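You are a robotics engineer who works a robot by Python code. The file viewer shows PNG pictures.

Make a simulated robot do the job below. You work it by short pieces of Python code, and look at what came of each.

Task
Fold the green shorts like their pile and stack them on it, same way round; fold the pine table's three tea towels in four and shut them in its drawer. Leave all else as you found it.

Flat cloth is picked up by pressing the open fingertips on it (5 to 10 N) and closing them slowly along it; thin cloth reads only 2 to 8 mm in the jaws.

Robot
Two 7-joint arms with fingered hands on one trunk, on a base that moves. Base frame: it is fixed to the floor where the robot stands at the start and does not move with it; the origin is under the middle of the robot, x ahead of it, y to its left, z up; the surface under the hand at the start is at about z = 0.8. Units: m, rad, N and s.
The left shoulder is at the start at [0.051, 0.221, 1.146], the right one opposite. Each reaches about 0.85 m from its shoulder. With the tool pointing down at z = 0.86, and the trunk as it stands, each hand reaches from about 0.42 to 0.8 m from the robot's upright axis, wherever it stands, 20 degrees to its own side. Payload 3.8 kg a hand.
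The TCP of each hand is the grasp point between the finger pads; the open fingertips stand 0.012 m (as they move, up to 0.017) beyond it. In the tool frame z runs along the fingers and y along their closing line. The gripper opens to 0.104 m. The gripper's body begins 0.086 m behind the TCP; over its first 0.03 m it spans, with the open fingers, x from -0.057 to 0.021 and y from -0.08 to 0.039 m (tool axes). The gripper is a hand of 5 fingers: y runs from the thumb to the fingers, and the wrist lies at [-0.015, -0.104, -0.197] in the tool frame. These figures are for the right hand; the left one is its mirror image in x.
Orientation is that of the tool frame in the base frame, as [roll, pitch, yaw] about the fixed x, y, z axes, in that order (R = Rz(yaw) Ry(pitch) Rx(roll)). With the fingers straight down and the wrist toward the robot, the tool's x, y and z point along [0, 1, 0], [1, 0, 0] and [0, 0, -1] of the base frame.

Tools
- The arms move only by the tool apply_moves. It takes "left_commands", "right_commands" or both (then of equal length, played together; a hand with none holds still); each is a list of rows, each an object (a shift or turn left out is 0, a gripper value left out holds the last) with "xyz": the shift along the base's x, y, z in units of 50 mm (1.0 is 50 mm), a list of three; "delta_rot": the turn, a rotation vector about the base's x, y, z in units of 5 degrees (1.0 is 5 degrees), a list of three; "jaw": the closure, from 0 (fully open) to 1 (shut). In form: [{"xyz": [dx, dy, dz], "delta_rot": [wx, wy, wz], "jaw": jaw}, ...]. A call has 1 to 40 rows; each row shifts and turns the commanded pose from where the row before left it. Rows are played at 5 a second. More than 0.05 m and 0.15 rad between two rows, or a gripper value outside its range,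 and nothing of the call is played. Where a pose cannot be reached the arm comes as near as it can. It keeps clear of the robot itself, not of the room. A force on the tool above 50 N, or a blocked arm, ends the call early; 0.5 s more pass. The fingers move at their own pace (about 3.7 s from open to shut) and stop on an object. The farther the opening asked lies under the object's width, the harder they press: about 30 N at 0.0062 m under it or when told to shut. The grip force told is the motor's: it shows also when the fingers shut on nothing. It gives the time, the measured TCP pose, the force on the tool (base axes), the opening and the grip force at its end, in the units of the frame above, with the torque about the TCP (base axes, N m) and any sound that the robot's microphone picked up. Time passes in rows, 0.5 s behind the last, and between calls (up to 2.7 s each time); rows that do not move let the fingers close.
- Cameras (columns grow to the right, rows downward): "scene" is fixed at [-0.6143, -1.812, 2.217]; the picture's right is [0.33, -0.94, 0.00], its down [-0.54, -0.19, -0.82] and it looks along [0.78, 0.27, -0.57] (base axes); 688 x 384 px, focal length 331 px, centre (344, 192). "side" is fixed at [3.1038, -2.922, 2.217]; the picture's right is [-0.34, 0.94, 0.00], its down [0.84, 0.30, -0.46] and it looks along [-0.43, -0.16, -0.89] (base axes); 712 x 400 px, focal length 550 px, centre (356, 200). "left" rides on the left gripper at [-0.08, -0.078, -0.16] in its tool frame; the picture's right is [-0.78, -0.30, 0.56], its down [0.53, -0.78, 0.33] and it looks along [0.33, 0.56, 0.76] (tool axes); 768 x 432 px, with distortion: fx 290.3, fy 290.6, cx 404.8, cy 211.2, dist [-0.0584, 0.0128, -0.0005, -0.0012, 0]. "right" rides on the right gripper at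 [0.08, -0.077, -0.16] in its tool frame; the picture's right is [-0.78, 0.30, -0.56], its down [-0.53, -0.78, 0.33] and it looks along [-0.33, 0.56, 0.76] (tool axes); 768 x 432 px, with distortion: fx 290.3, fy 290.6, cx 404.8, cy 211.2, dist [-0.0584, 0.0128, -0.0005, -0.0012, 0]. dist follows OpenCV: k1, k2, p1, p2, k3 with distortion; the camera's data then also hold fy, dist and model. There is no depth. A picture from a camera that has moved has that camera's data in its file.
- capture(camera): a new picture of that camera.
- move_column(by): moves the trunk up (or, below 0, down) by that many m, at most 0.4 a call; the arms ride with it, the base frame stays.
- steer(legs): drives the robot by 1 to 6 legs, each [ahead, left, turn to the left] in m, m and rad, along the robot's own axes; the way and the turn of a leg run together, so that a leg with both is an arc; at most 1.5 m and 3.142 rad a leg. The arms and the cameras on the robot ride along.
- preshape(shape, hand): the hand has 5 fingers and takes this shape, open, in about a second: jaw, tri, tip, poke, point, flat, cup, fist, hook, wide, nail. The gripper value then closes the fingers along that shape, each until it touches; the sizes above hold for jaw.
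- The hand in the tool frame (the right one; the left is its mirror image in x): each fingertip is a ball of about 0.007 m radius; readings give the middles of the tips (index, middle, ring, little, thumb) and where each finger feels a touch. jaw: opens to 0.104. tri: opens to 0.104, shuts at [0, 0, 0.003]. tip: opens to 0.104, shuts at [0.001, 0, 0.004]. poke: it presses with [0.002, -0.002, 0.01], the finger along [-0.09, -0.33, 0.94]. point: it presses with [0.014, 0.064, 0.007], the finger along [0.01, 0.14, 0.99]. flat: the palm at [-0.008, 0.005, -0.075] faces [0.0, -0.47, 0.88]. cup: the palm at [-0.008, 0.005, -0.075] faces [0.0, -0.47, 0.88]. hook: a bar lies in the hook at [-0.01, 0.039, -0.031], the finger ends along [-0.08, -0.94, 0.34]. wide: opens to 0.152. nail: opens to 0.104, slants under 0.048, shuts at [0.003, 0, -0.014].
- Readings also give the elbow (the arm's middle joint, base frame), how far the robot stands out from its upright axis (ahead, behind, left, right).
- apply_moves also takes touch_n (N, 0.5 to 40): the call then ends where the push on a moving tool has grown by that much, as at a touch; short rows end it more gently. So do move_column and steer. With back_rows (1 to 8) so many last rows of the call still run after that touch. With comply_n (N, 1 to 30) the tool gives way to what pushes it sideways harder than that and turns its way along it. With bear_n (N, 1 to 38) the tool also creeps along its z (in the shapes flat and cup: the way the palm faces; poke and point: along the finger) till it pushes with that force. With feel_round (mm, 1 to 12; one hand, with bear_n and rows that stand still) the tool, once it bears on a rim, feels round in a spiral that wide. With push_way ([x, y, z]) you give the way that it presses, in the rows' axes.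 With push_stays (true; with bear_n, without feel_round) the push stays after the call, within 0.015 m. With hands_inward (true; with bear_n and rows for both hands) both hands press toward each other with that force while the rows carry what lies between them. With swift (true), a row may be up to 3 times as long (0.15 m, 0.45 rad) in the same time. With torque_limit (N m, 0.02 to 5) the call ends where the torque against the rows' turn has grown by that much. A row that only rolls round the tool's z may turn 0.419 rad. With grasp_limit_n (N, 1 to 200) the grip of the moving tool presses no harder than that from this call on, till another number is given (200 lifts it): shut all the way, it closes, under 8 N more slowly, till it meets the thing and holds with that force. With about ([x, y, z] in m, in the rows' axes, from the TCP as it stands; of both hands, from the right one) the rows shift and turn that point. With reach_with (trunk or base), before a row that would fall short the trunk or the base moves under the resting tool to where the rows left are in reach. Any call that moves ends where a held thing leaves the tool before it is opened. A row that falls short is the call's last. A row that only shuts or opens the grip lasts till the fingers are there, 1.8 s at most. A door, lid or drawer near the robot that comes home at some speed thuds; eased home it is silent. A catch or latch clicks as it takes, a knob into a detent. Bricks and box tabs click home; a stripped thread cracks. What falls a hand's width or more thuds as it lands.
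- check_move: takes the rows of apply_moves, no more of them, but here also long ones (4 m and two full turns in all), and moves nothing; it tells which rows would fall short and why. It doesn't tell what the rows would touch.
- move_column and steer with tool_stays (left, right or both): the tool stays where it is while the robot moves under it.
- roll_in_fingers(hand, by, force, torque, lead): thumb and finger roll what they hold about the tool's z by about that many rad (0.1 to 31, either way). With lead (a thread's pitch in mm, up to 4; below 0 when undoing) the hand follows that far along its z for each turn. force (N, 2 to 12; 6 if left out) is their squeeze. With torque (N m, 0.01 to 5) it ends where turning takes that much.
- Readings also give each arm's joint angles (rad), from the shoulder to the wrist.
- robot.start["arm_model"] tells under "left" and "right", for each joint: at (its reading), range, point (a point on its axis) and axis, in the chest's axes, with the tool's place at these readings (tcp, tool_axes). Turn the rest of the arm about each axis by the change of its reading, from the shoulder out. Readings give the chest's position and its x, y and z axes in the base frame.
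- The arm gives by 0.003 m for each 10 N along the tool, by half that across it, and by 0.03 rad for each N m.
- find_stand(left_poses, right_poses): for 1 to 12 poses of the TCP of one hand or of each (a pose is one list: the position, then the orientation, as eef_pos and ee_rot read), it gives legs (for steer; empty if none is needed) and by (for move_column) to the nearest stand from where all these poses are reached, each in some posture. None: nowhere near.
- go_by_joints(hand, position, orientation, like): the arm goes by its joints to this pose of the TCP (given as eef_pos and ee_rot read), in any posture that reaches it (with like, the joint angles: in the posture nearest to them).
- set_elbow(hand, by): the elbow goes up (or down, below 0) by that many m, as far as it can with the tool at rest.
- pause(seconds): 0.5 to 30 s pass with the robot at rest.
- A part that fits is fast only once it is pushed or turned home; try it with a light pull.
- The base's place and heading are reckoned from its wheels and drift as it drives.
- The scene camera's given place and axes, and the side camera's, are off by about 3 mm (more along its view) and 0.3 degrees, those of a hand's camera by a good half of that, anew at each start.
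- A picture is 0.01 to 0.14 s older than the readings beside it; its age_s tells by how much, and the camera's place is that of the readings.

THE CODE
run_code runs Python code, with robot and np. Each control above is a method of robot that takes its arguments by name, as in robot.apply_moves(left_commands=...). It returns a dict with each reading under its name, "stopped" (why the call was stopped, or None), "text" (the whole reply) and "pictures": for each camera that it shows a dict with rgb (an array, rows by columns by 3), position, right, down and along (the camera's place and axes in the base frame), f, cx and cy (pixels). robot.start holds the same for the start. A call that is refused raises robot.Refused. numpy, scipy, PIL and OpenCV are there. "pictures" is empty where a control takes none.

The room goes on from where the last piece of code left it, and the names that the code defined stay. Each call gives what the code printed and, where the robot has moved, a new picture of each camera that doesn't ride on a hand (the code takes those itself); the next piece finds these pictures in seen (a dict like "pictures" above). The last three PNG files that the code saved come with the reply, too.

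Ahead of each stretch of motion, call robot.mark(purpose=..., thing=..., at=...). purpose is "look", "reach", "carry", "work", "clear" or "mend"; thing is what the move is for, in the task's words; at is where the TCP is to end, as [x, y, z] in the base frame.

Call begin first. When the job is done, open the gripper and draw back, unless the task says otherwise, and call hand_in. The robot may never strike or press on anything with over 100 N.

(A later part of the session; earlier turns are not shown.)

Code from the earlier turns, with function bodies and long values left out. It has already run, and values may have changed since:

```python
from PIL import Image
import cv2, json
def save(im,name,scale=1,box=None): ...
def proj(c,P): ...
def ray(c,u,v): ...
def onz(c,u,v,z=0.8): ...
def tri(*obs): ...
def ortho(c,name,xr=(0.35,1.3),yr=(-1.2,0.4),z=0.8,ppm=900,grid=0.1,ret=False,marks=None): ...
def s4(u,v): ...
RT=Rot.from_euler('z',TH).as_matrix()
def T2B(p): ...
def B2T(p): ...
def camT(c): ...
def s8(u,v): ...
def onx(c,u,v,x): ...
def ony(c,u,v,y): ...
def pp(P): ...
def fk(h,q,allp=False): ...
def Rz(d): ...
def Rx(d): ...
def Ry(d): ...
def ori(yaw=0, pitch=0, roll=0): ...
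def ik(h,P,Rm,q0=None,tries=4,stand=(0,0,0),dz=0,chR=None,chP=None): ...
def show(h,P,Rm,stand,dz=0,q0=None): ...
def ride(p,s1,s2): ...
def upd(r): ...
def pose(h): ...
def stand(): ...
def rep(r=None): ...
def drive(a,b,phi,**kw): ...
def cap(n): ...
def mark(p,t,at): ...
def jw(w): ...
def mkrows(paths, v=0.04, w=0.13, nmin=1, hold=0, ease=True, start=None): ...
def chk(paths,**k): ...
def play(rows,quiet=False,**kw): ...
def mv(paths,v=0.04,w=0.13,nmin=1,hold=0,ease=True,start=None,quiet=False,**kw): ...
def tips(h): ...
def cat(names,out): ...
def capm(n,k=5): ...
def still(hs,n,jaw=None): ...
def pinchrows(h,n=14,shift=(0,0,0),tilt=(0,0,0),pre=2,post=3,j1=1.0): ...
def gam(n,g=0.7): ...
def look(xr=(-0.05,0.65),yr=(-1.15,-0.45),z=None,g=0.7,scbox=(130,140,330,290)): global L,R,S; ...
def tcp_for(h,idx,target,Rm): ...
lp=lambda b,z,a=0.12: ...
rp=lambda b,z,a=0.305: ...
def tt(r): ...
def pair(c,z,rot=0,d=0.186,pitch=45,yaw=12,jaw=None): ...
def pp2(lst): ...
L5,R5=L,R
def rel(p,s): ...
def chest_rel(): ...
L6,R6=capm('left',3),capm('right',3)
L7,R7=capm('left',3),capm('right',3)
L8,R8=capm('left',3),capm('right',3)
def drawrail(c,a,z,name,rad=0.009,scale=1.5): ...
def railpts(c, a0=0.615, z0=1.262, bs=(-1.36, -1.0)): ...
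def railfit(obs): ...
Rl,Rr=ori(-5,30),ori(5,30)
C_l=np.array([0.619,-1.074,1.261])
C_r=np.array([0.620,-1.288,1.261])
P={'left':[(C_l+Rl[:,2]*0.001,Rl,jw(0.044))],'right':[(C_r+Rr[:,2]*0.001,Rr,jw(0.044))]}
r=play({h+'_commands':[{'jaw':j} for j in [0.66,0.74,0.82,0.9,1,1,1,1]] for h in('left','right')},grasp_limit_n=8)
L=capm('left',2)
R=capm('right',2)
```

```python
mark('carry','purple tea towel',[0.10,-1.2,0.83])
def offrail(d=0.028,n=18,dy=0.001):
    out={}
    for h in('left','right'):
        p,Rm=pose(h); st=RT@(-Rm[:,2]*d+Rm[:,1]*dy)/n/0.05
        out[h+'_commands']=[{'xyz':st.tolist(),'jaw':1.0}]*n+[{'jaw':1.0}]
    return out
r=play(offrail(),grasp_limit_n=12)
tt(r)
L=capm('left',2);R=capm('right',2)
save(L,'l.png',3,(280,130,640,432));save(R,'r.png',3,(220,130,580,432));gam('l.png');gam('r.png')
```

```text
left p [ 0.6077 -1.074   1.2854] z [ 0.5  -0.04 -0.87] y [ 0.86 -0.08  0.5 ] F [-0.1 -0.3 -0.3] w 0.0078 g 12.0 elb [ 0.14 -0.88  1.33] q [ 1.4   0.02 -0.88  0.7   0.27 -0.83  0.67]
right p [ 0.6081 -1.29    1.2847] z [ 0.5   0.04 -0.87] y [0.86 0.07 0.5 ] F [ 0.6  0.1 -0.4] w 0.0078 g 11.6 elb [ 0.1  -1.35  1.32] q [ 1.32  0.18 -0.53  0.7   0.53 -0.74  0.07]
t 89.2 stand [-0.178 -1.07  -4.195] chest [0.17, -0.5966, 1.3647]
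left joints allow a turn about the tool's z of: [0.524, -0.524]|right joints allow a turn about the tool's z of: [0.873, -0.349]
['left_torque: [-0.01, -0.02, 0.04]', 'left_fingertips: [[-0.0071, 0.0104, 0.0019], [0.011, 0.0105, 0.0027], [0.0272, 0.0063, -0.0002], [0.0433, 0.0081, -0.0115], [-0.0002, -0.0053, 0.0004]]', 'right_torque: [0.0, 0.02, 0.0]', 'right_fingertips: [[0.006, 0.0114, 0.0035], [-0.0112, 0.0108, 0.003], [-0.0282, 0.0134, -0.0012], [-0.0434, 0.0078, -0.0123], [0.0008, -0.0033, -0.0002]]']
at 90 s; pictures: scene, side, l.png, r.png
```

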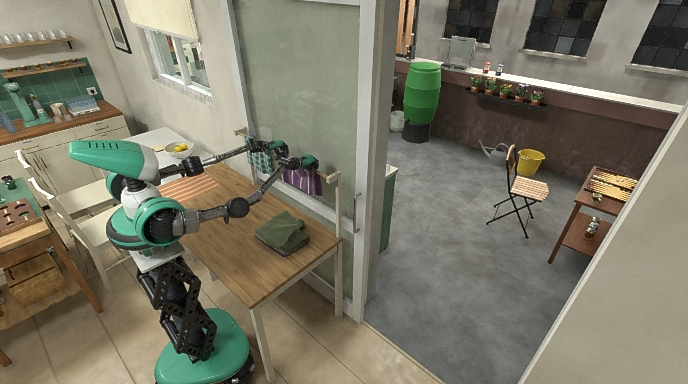

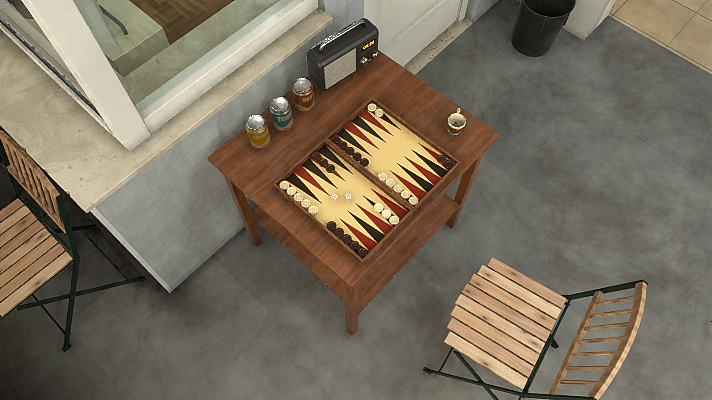

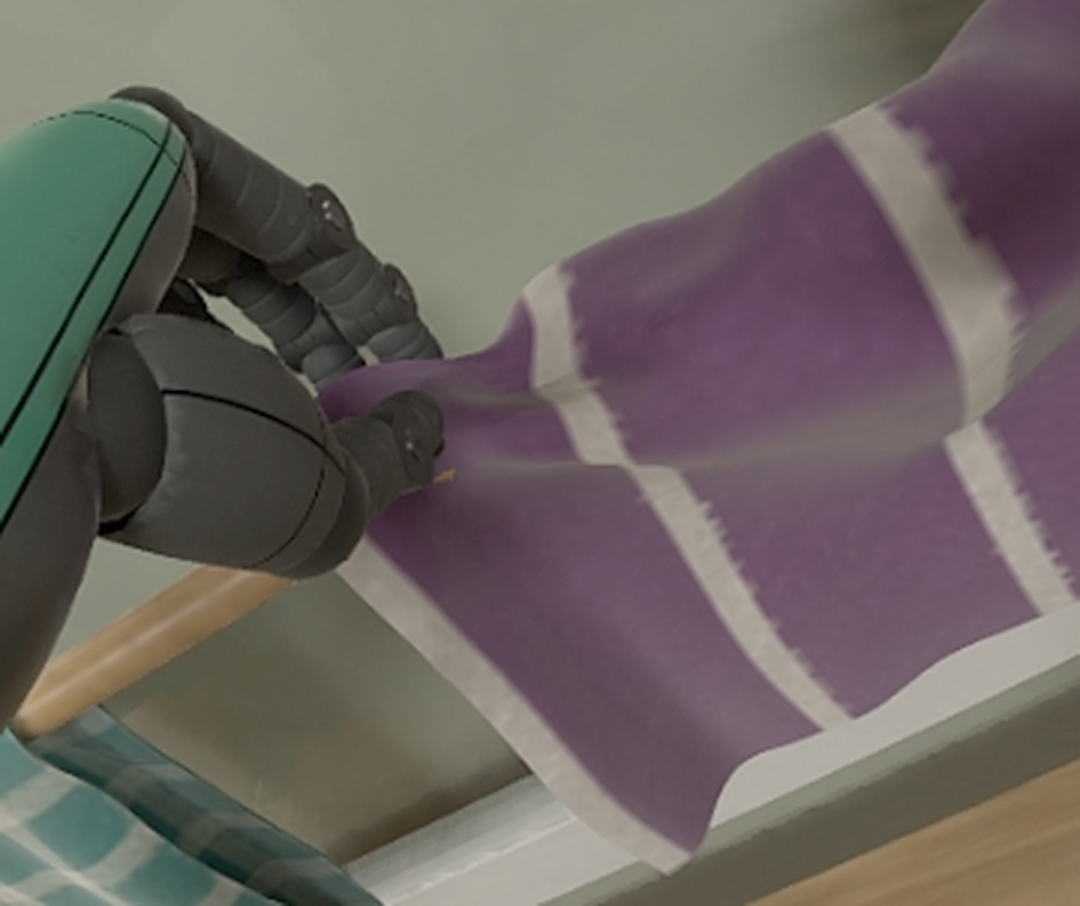

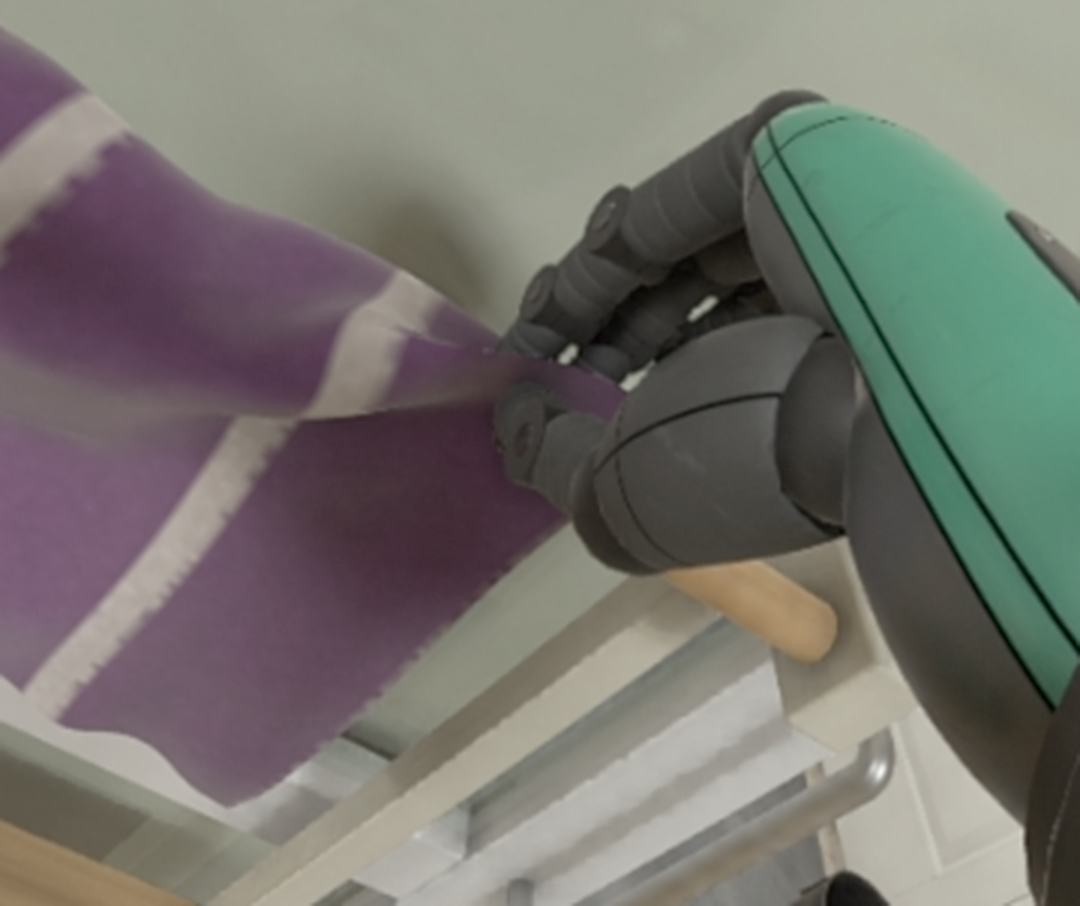

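```python
L=cap('left');R=cap('right');S=capm('scene',3)
save(L,'l.png',1.5);save(R,'r.png',1.5);gam('l.png');gam('r.png')
save(S,'a.png',10,(250,130,345,215));gam('a.png',0.7)
```

```text
at 90 s; pictures: l.png, r.png, a.png
```

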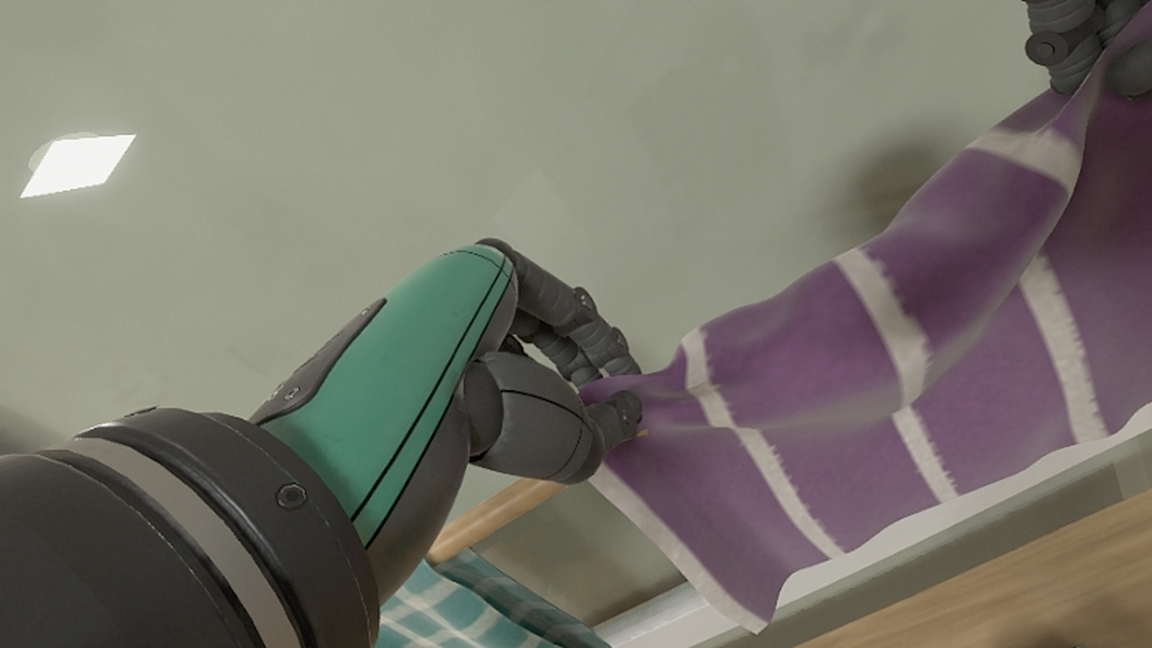

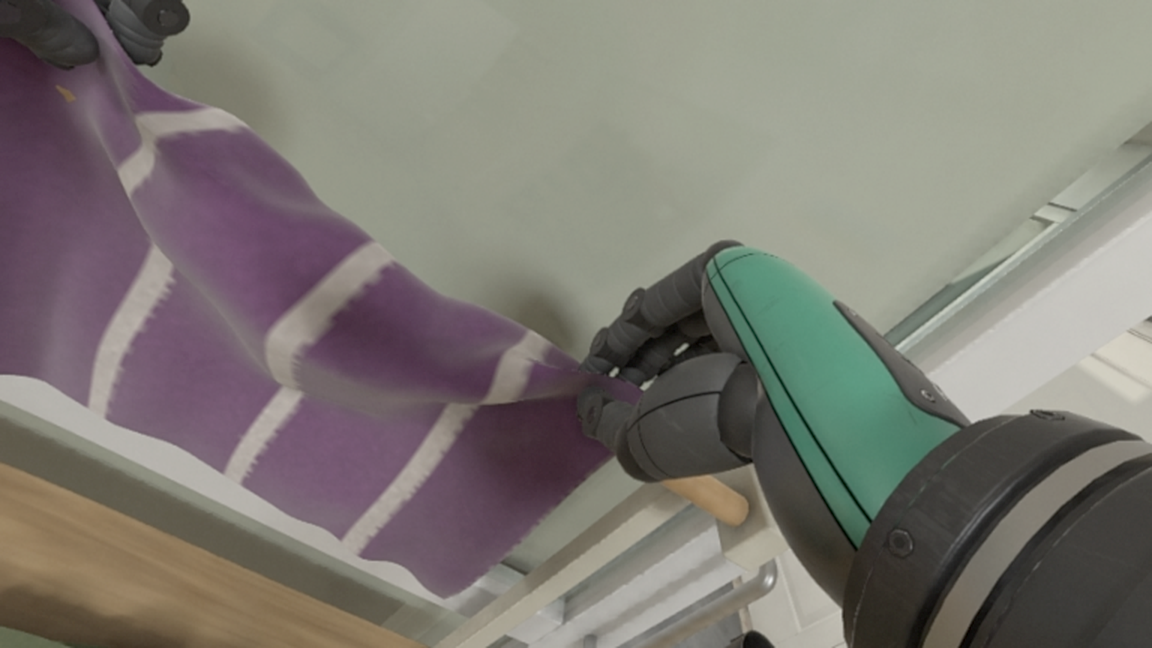

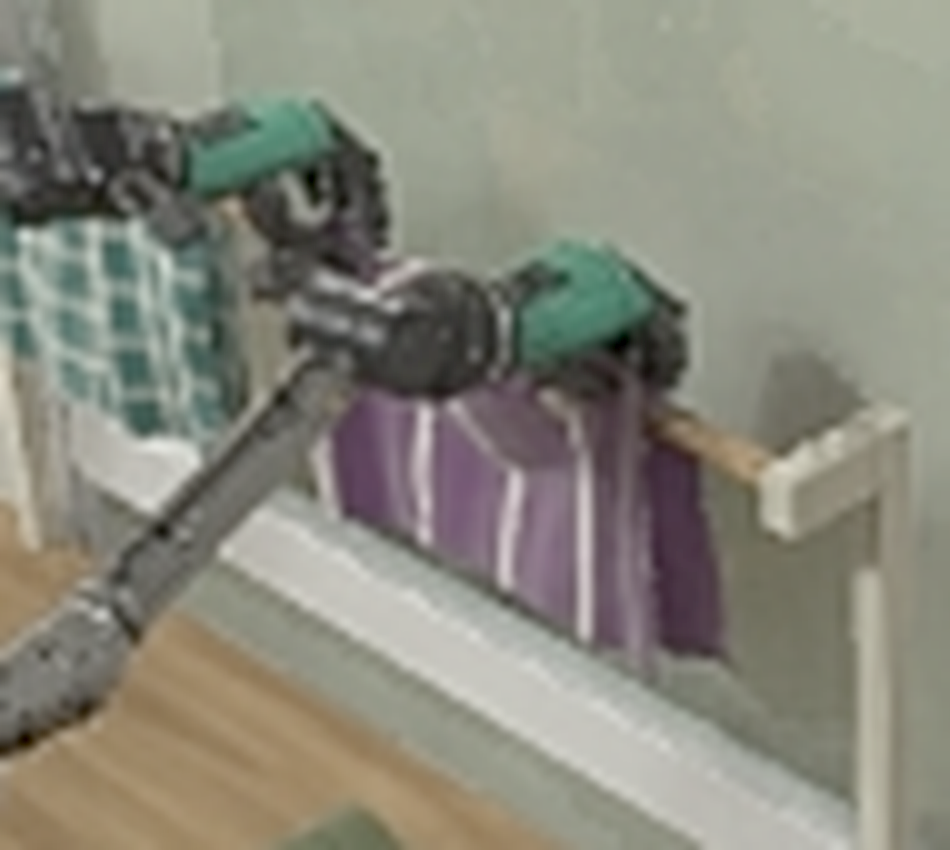

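```python
P=pp2([pair((0.585,-1.182),1.36,0,d=0.224,pitch=38,yaw=4,jaw=1)])
chk(P,v=0.02)
r=mv(P,v=0.018,grasp_limit_n=25)
tt(r)
def look3(box=(230,120,345,230),sc=9):
    global L,R,S
    L=cap('left');R=cap('right');S=capm('scene',3)
    save(L,'l.png',1.5);save(R,'r.png',1.5);gam('l.png');gam('r.png')
    save(S,'a.png',sc,box);gam('a.png',0.7)
look3()
```

```text
5 rows; every row is in reach
left fingertips at the last pose, as now bent (base frame): [[0.899, -0.921, 1.364], [0.908, -0.905, 1.364], [0.91, -0.888, 1.363], [0.913, -0.872, 1.375], [0.89, -0.91, 1.356]]
right fingertips at the last pose, as now bent (base frame): [[0.818, -1.115, 1.364], [0.811, -1.13, 1.364], [0.805, -1.146, 1.369], [0.791, -1.156, 1.375], [0.804, -1.115, 1.359]]
left p [ 0.5847 -1.0699  1.3599] z [ 0.61 -0.05 -0.79] y [ 0.79 -0.05  0.61] F [-0.2 -0.3 -0.3] w 0.0027 g 25.1 elb [ 0.14 -0.85  1.33] q [ 1.4   0.14 -0.89  1.    0.2  -0.96  0.77]
right p [ 0.5849 -1.2939  1.3598] z [ 0.61  0.04 -0.79] y [0.79 0.05 0.61] F [ 0.5  0.1 -0.7] w 0.0041 g 25.0 elb [ 0.09 -1.37  1.3 ] q [ 1.26  0.26 -0.5   1.02  0.44 -0.83  0.19]
t 91.4 stand [-0.178 -1.07  -4.195] chest [0.1701, -0.5968, 1.3636]
left joints allow a turn about the tool's z of: [1.047, -0.873]|right joints allow a turn about the tool's z of: [1.222, -0.698]
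['left_torque: [0.0, -0.02, 0.06]', 'left_fingertips: [[-0.0101, 0.0095, 0.0046], [0.0097, 0.0098, 0.0031], [0.0258, 0.0019, -0.0023], [0.0413, 0.0061, -0.0117], [-0.0028, -0.0038, 0.0012]]', 'right_torque: [-0.02, -0.01, 0.0]', 'right_fingertips: [[0.0087, 0.0092, 0.0041], [-0.0112, 0.0086, 0.003], [-0.0266, 0.0067, -0.0021], [-0.0428, 0.0059, -0.0117], [0.0009, -0.0011, 0.0001]]']
at 92 s; pictures: scene, side, l.png, r.png, a.png
```

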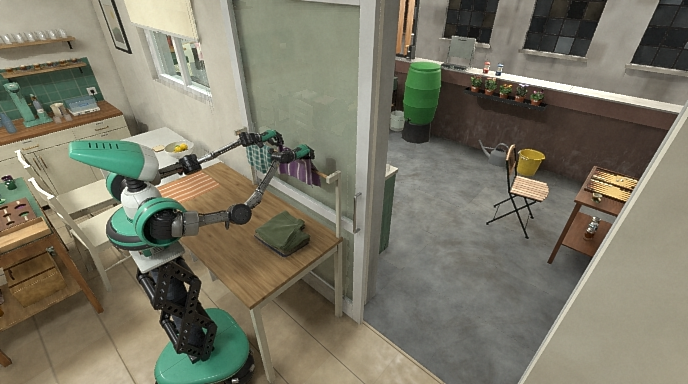

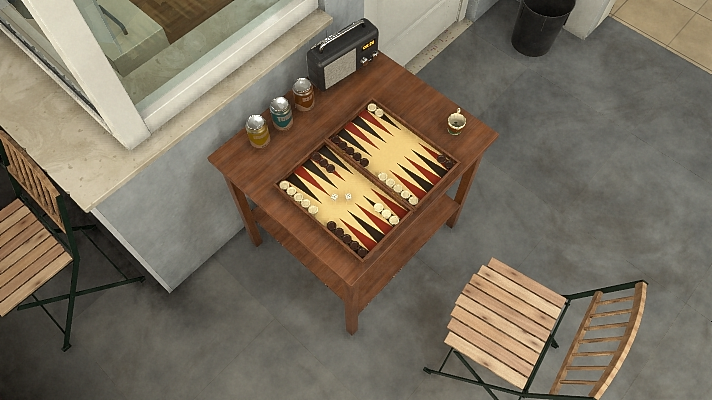

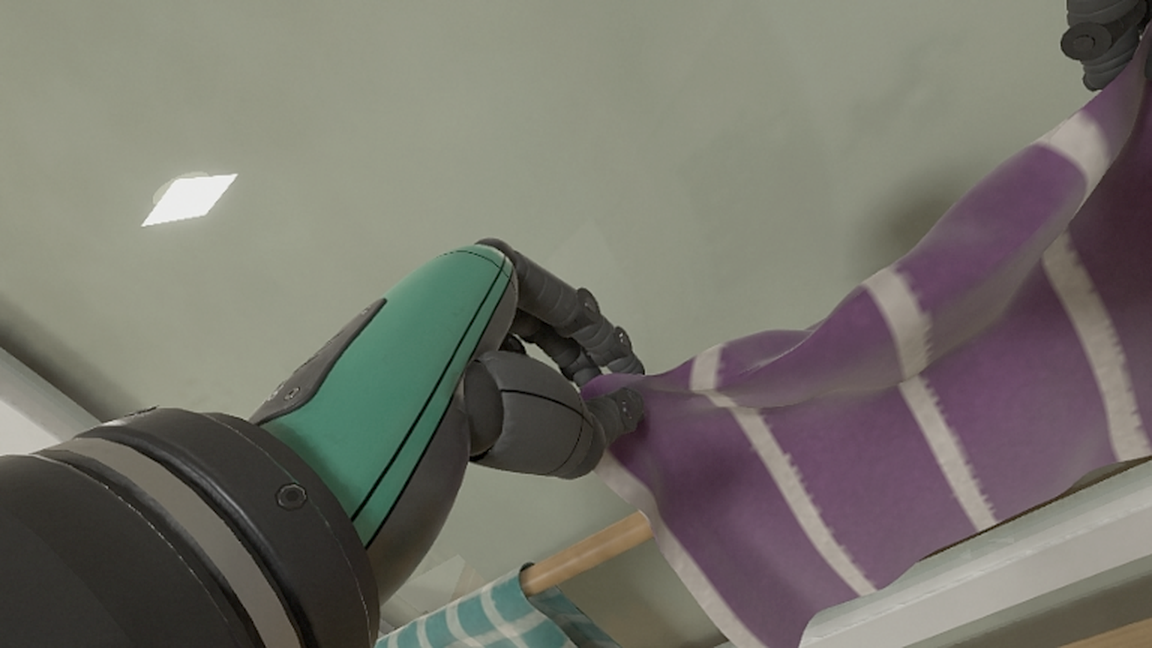

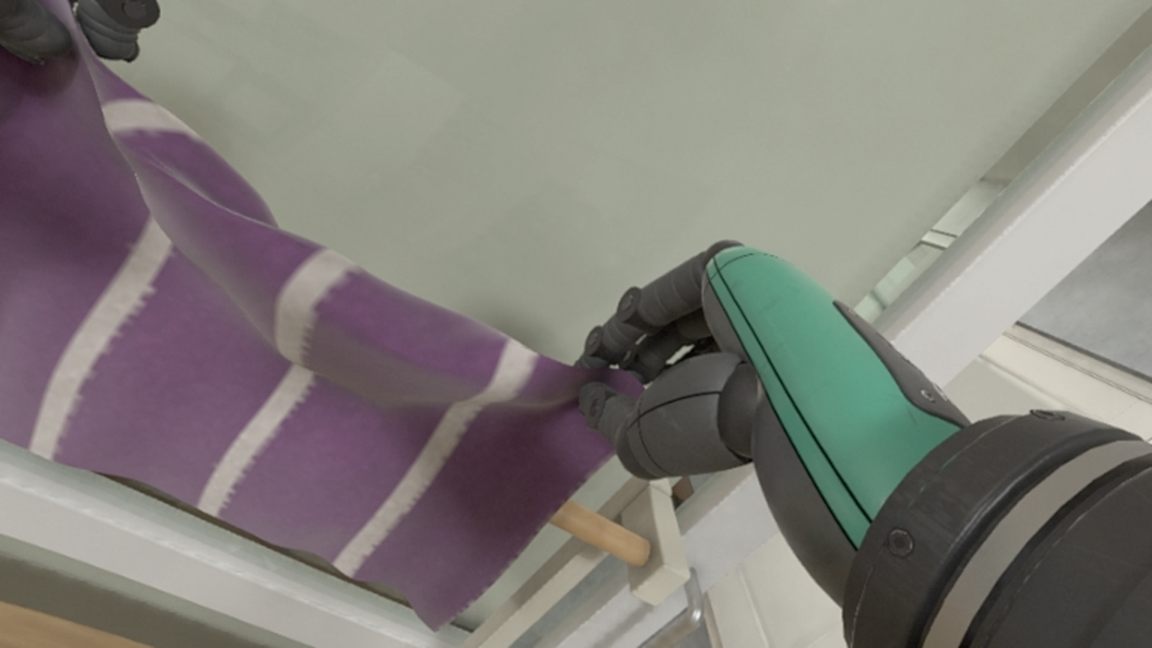

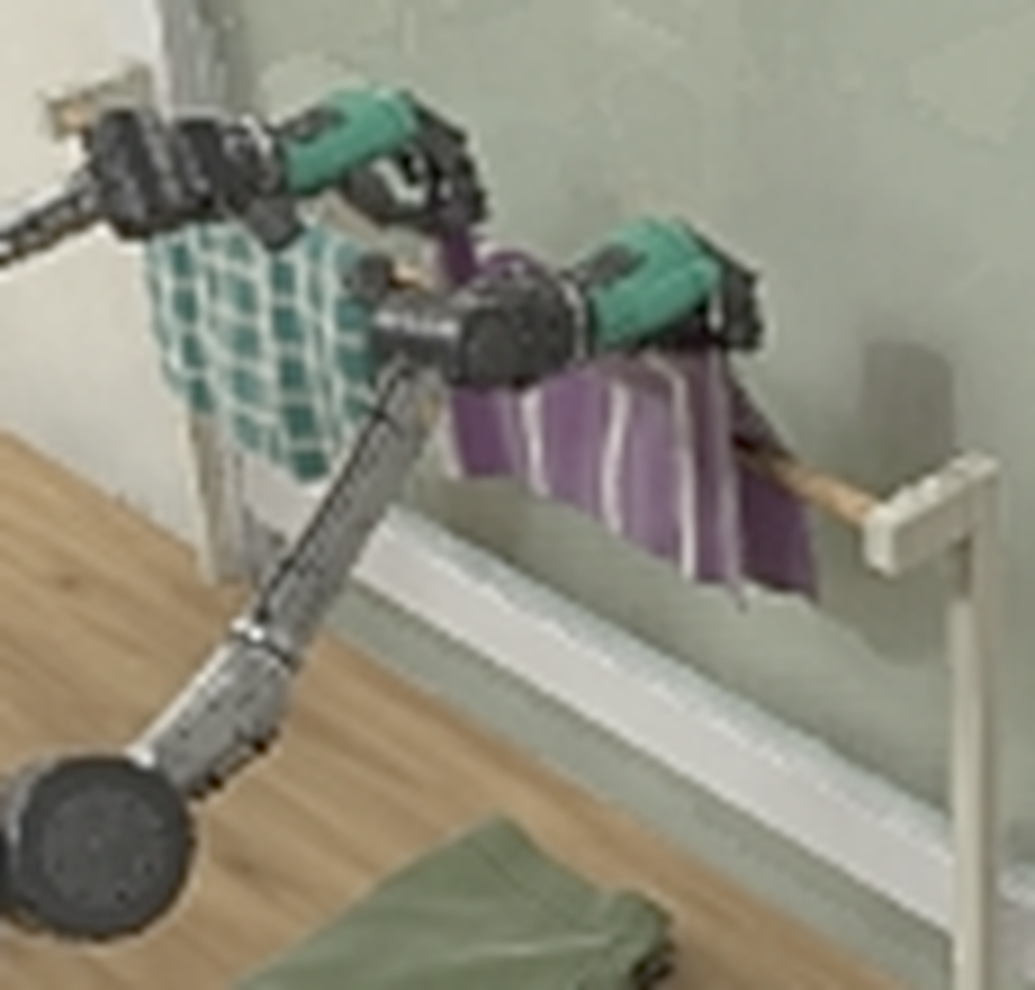

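```python
P=pp2([pair((0.545,-1.18),1.445,0,d=0.231,pitch=45,yaw=3),pair((0.47,-1.17),1.455,0,d=0.234,pitch=45,yaw=3),pair((0.43,-1.13),1.30,-2,d=0.234,pitch=36,yaw=3),pair((0.46,-1.12),1.16,-4,d=0.234,pitch=30,yaw=3)])
chk(P,v=[0.025,0.022,0.035,0.035])
r=mv(P,v=[0.025,0.022,0.035,0.035])
tt(r)
look3((215,140,345,260),8)
```

```text
18 rows; every row is in reach
left fingertips at the last pose, as now bent (base frame): [[0.82, -0.817, 1.162], [0.823, -0.797, 1.161], [0.827, -0.782, 1.163], [0.832, -0.767, 1.173], [0.811, -0.806, 1.159]]
right fingertips at the last pose, as now bent (base frame): [[0.719, -1.008, 1.162], [0.71, -1.025, 1.163], [0.699, -1.038, 1.166], [0.688, -1.05, 1.174], [0.705, -1.01, 1.16]]
left p [ 0.4679 -1.0035  1.1596] z [ 0.5  -0.06 -0.86] y [ 0.86 -0.1   0.5 ] F [-0.2 -0.3 -0.1] w 0.0007 g 25.3 elb [ 0.07 -0.73  1.21] q [ 0.87  0.58 -0.92  1.7   0.11 -1.02  0.96]
right p [ 0.4518 -1.2369  1.1612] z [ 0.5  -0.   -0.87] y [ 0.87 -0.01  0.5 ] F [ 0.3  0.3 -0.7] w 0.0041 g 24.9 elb [-0.   -1.41  1.16] q [ 0.66  0.42 -0.6   1.71  0.07 -1.03  0.66]
t 98.8 stand [-0.178 -1.07  -4.195] chest [0.1697, -0.5966, 1.3635]
left joints allow a turn about the tool's z of: [2.793, -2.618]|right joints allow a turn about the tool's z of: [2.793, -2.793]
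['left_torque: [0.0, 0.0, 0.03]', 'left_fingertips: [[-0.0082, 0.0123, 0.005], [0.0115, 0.0055, 0.0015], [0.0258, 0.0019, -0.0023], [0.0416, 0.0051, -0.012], [-0.0032, -0.0007, 0.0009]]', 'right_torque: [-0.03, -0.02, -0.02]', 'right_fingertips: [[0.0087, 0.0092, 0.0041], [-0.0112, 0.0086, 0.003], [-0.0266, 0.0067, -0.0021], [-0.0428, 0.0059, -0.0117], [0.0009, -0.0011, 0.0001]]']
at 99 s; pictures: scene, side, l.png, r.png, a.png
```

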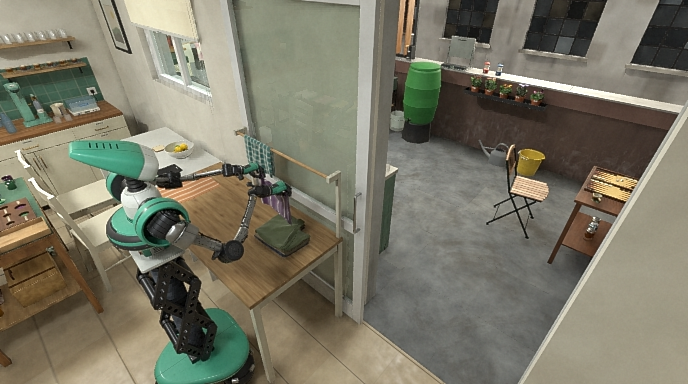

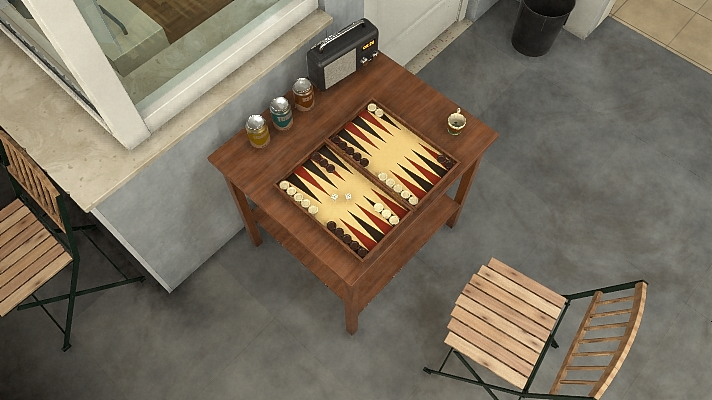

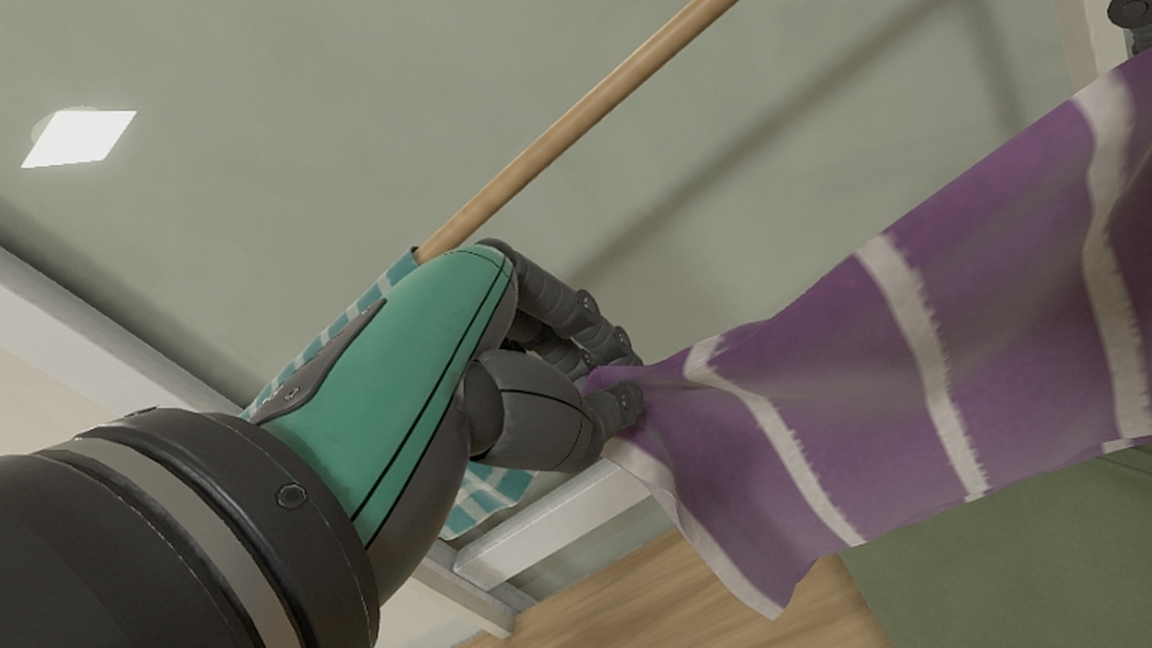

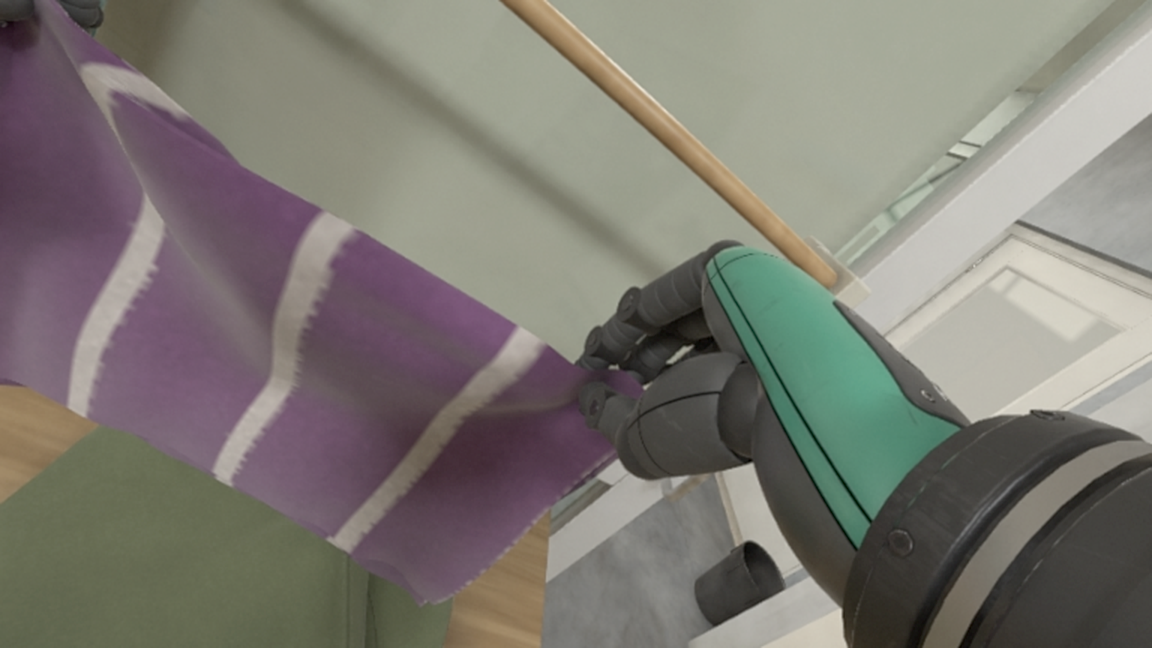

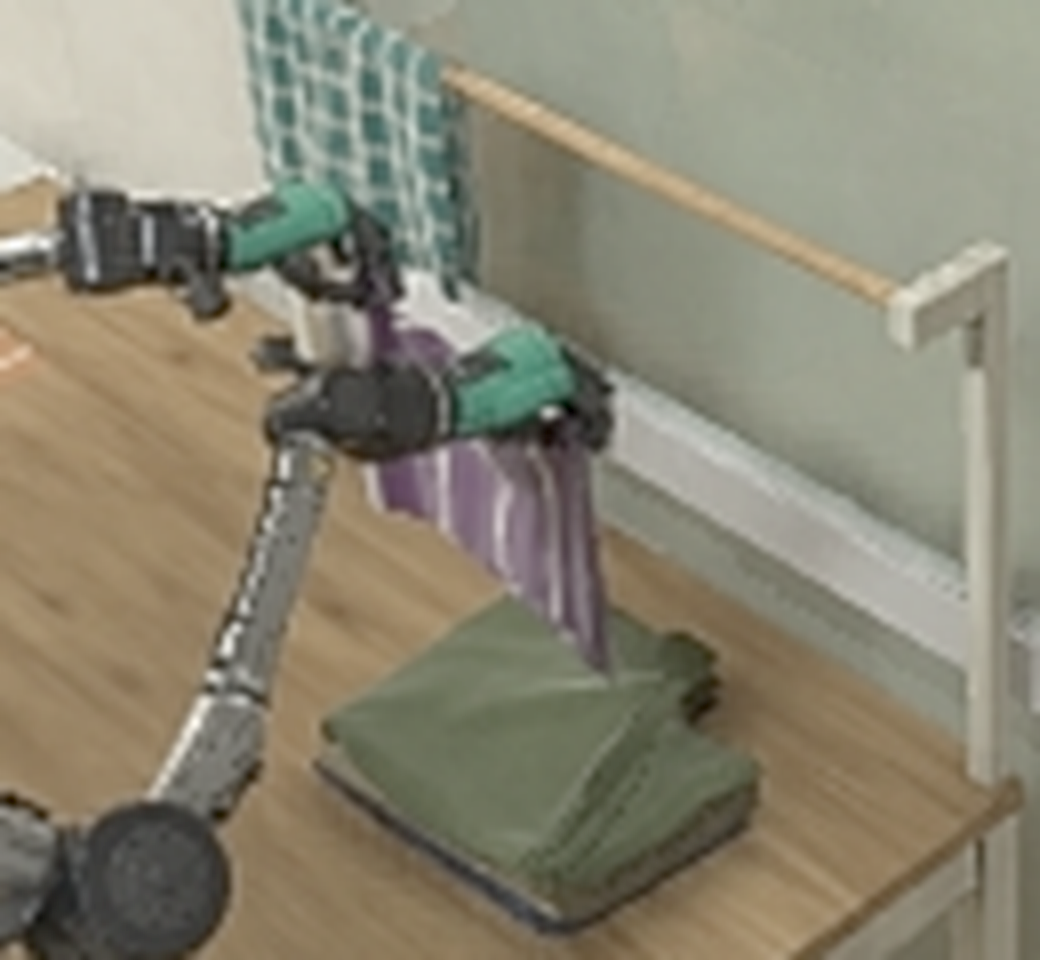

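```python
mark('carry','purple tea towel',[0.25,-0.94,0.826])
r=drive(-0.18,-0.772,0)
D=0.232
P=pp2([pair((0.505,-0.815),1.07,0,d=D,pitch=30,yaw=3),pair((0.475,-0.822),1.02,0,d=D,pitch=30,yaw=3),pair((0.37,-0.825),0.925,0,d=D,pitch=34,yaw=3),pair((0.29,-0.825),0.855,0,d=D,pitch=38,yaw=3),pair((0.25,-0.825),0.828,0,d=D,pitch=40,yaw=3)])
chk(P,v=[0.03,0.022,0.022,0.02,0.02])
look3((200,140,330,260),8)
```

```text
left p [ 0.459  -0.6547  1.1598] z [ 0.5  -0.03 -0.86] y [ 0.86 -0.04  0.5 ] F [-0.1 -0.2 -0.1] w 0.0007 g 25.3 elb [ 0.04 -0.41  1.21] q [ 0.87  0.58 -0.92  1.7   0.11 -1.02  0.96]
right p [ 0.4596 -0.8886  1.1612] z [ 0.5   0.03 -0.87] y [0.87 0.05 0.5 ] F [ 0.1  0.1 -0.2] w 0.0041 g 24.8 elb [ 0.02 -1.09  1.16] q [ 0.66  0.42 -0.6   1.71  0.07 -1.03  0.66]
t 102.3 stand [-0.18  -0.768  0.217] chest [0.2859, -0.319, 1.3636]
22 rows; every row is in reach
left fingertips at the last pose, as now bent (base frame): [[0.736, -0.461, 0.832], [0.737, -0.44, 0.83], [0.74, -0.425, 0.831], [0.743, -0.409, 0.841], [0.727, -0.451, 0.827]]
right fingertips at the last pose, as now bent (base frame): [[0.649, -0.656, 0.831], [0.64, -0.674, 0.831], [0.63, -0.687, 0.834], [0.618, -0.699, 0.841], [0.636, -0.659, 0.827]]
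at 103 s; pictures: scene, side, l.png, r.png, a.png
```

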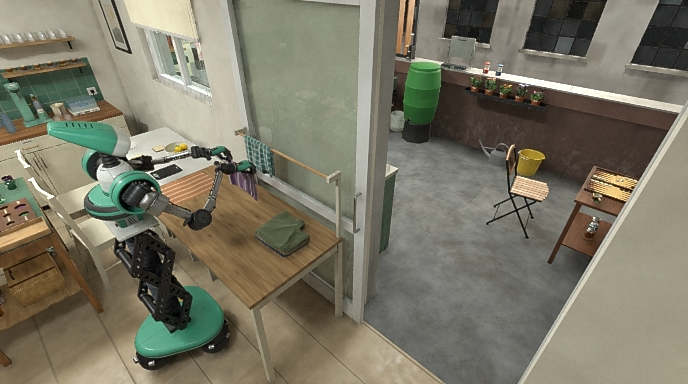

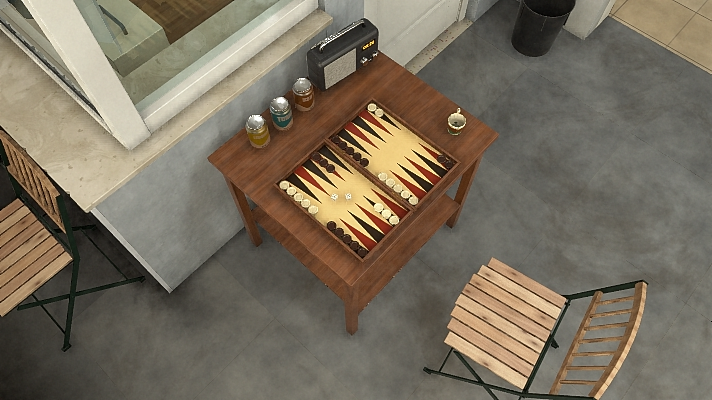

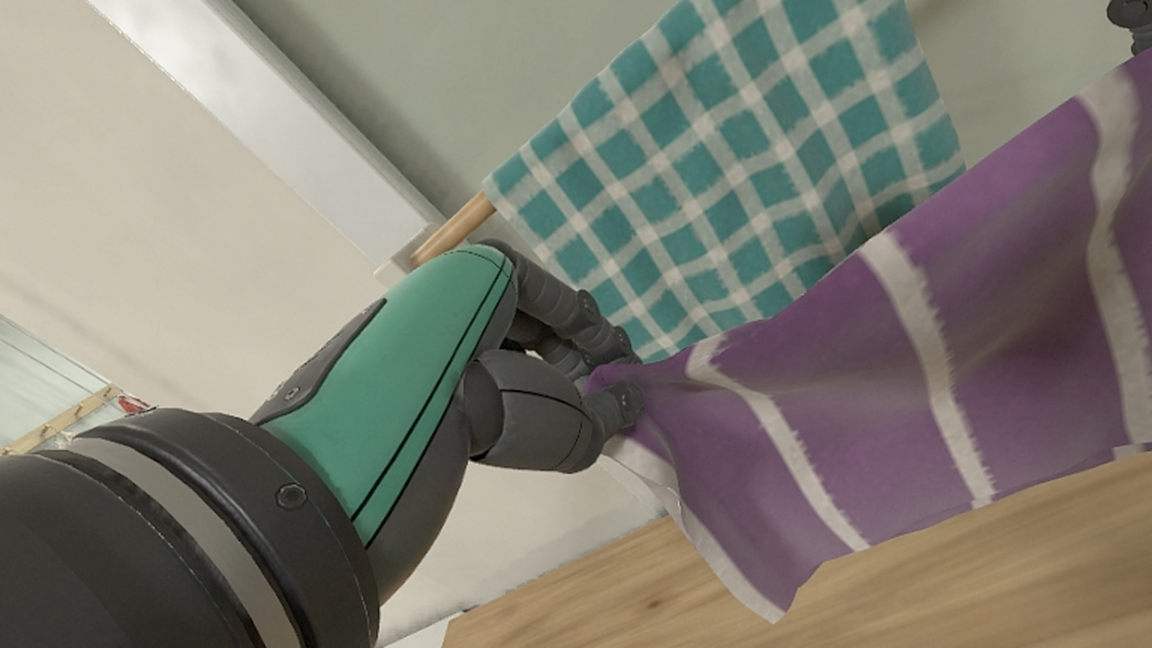

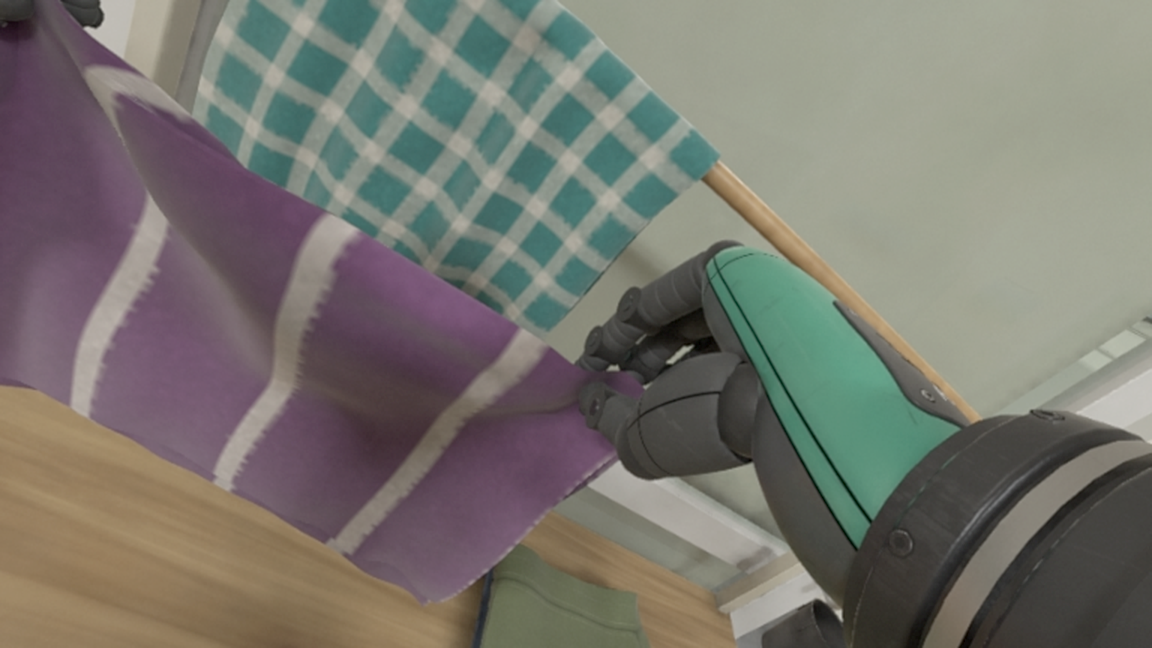

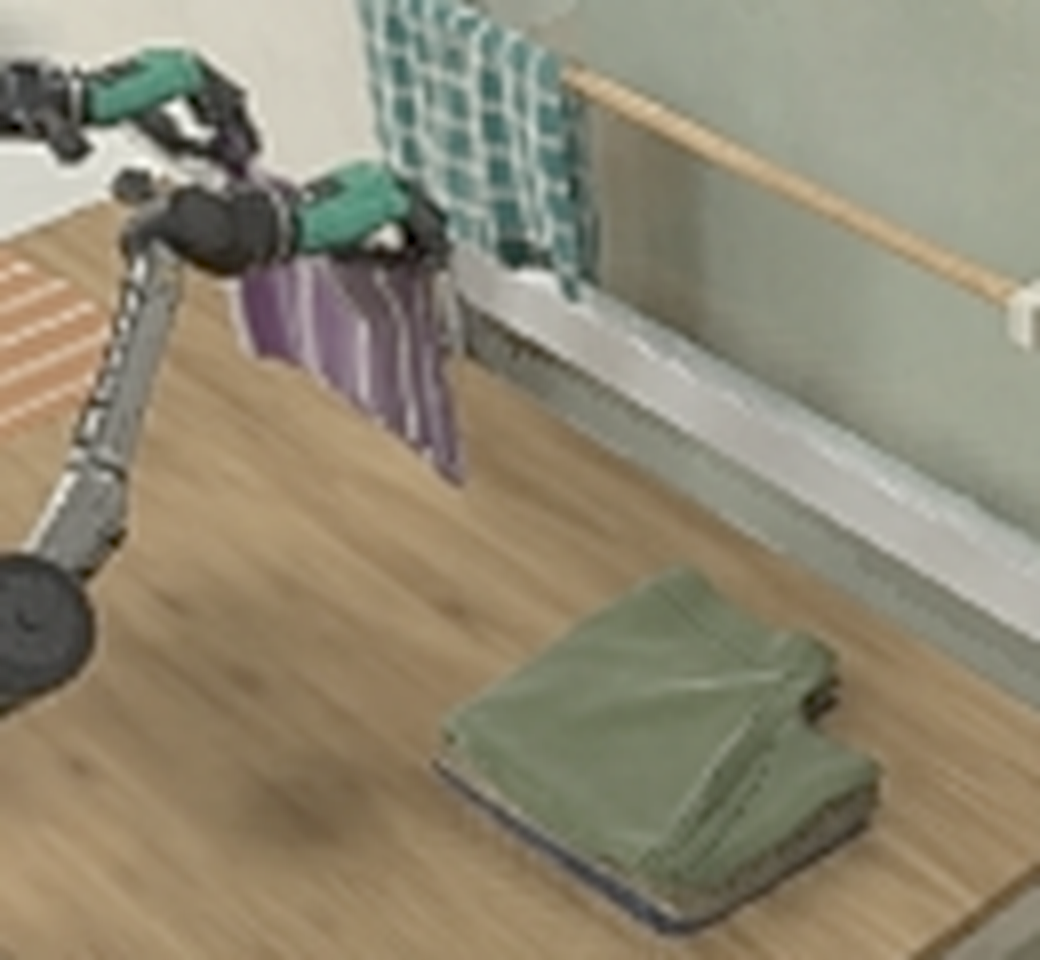

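```python
L9,R9=L,R
D=0.234
P=pp2([pair((0.505,-0.805),1.07,0,d=D,pitch=30,yaw=3),pair((0.475,-0.812),1.02,0,d=D,pitch=30,yaw=3),pair((0.37,-0.815),0.925,0,d=D,pitch=34,yaw=3),pair((0.29,-0.815),0.855,0,d=D,pitch=38,yaw=3),pair((0.25,-0.815),0.828,0,d=D,pitch=40,yaw=3)])
r=mv(P,v=[0.03,0.022,0.022,0.02,0.02])
look((0.1,0.6),(-1.05,-0.55))
```

```text
left p [ 0.2494 -0.6995  0.8282] z [ 0.64 -0.03 -0.77] y [ 0.76 -0.04  0.64] F [ 0.1 -0.3  0. ] w 0.0007 g 24.8 elb [-0.12 -0.45  1.09] q [ 0.14  0.43 -1.14  1.39 -1.32 -0.9   2.02]
right p [ 0.2497 -0.9333  0.8282] z [ 0.64  0.03 -0.77] y [0.76 0.04 0.64] F [ 0.4  0.2 -0.4] w 0.0041 g 25.0 elb [-0.21 -1.08  1.09] q [-0.24  0.35 -0.47  1.48 -1.84 -0.45  2.2 ]
t 109.5 stand [-0.18  -0.768  0.217] chest [0.2851, -0.3206, 1.3633]
left joints allow a turn about the tool's z of: [2.094, -1.571]|right joints allow a turn about the tool's z of: [0.873, -2.094]
at 109 s; pictures: scene, side, c.png, l.png, r.png
```

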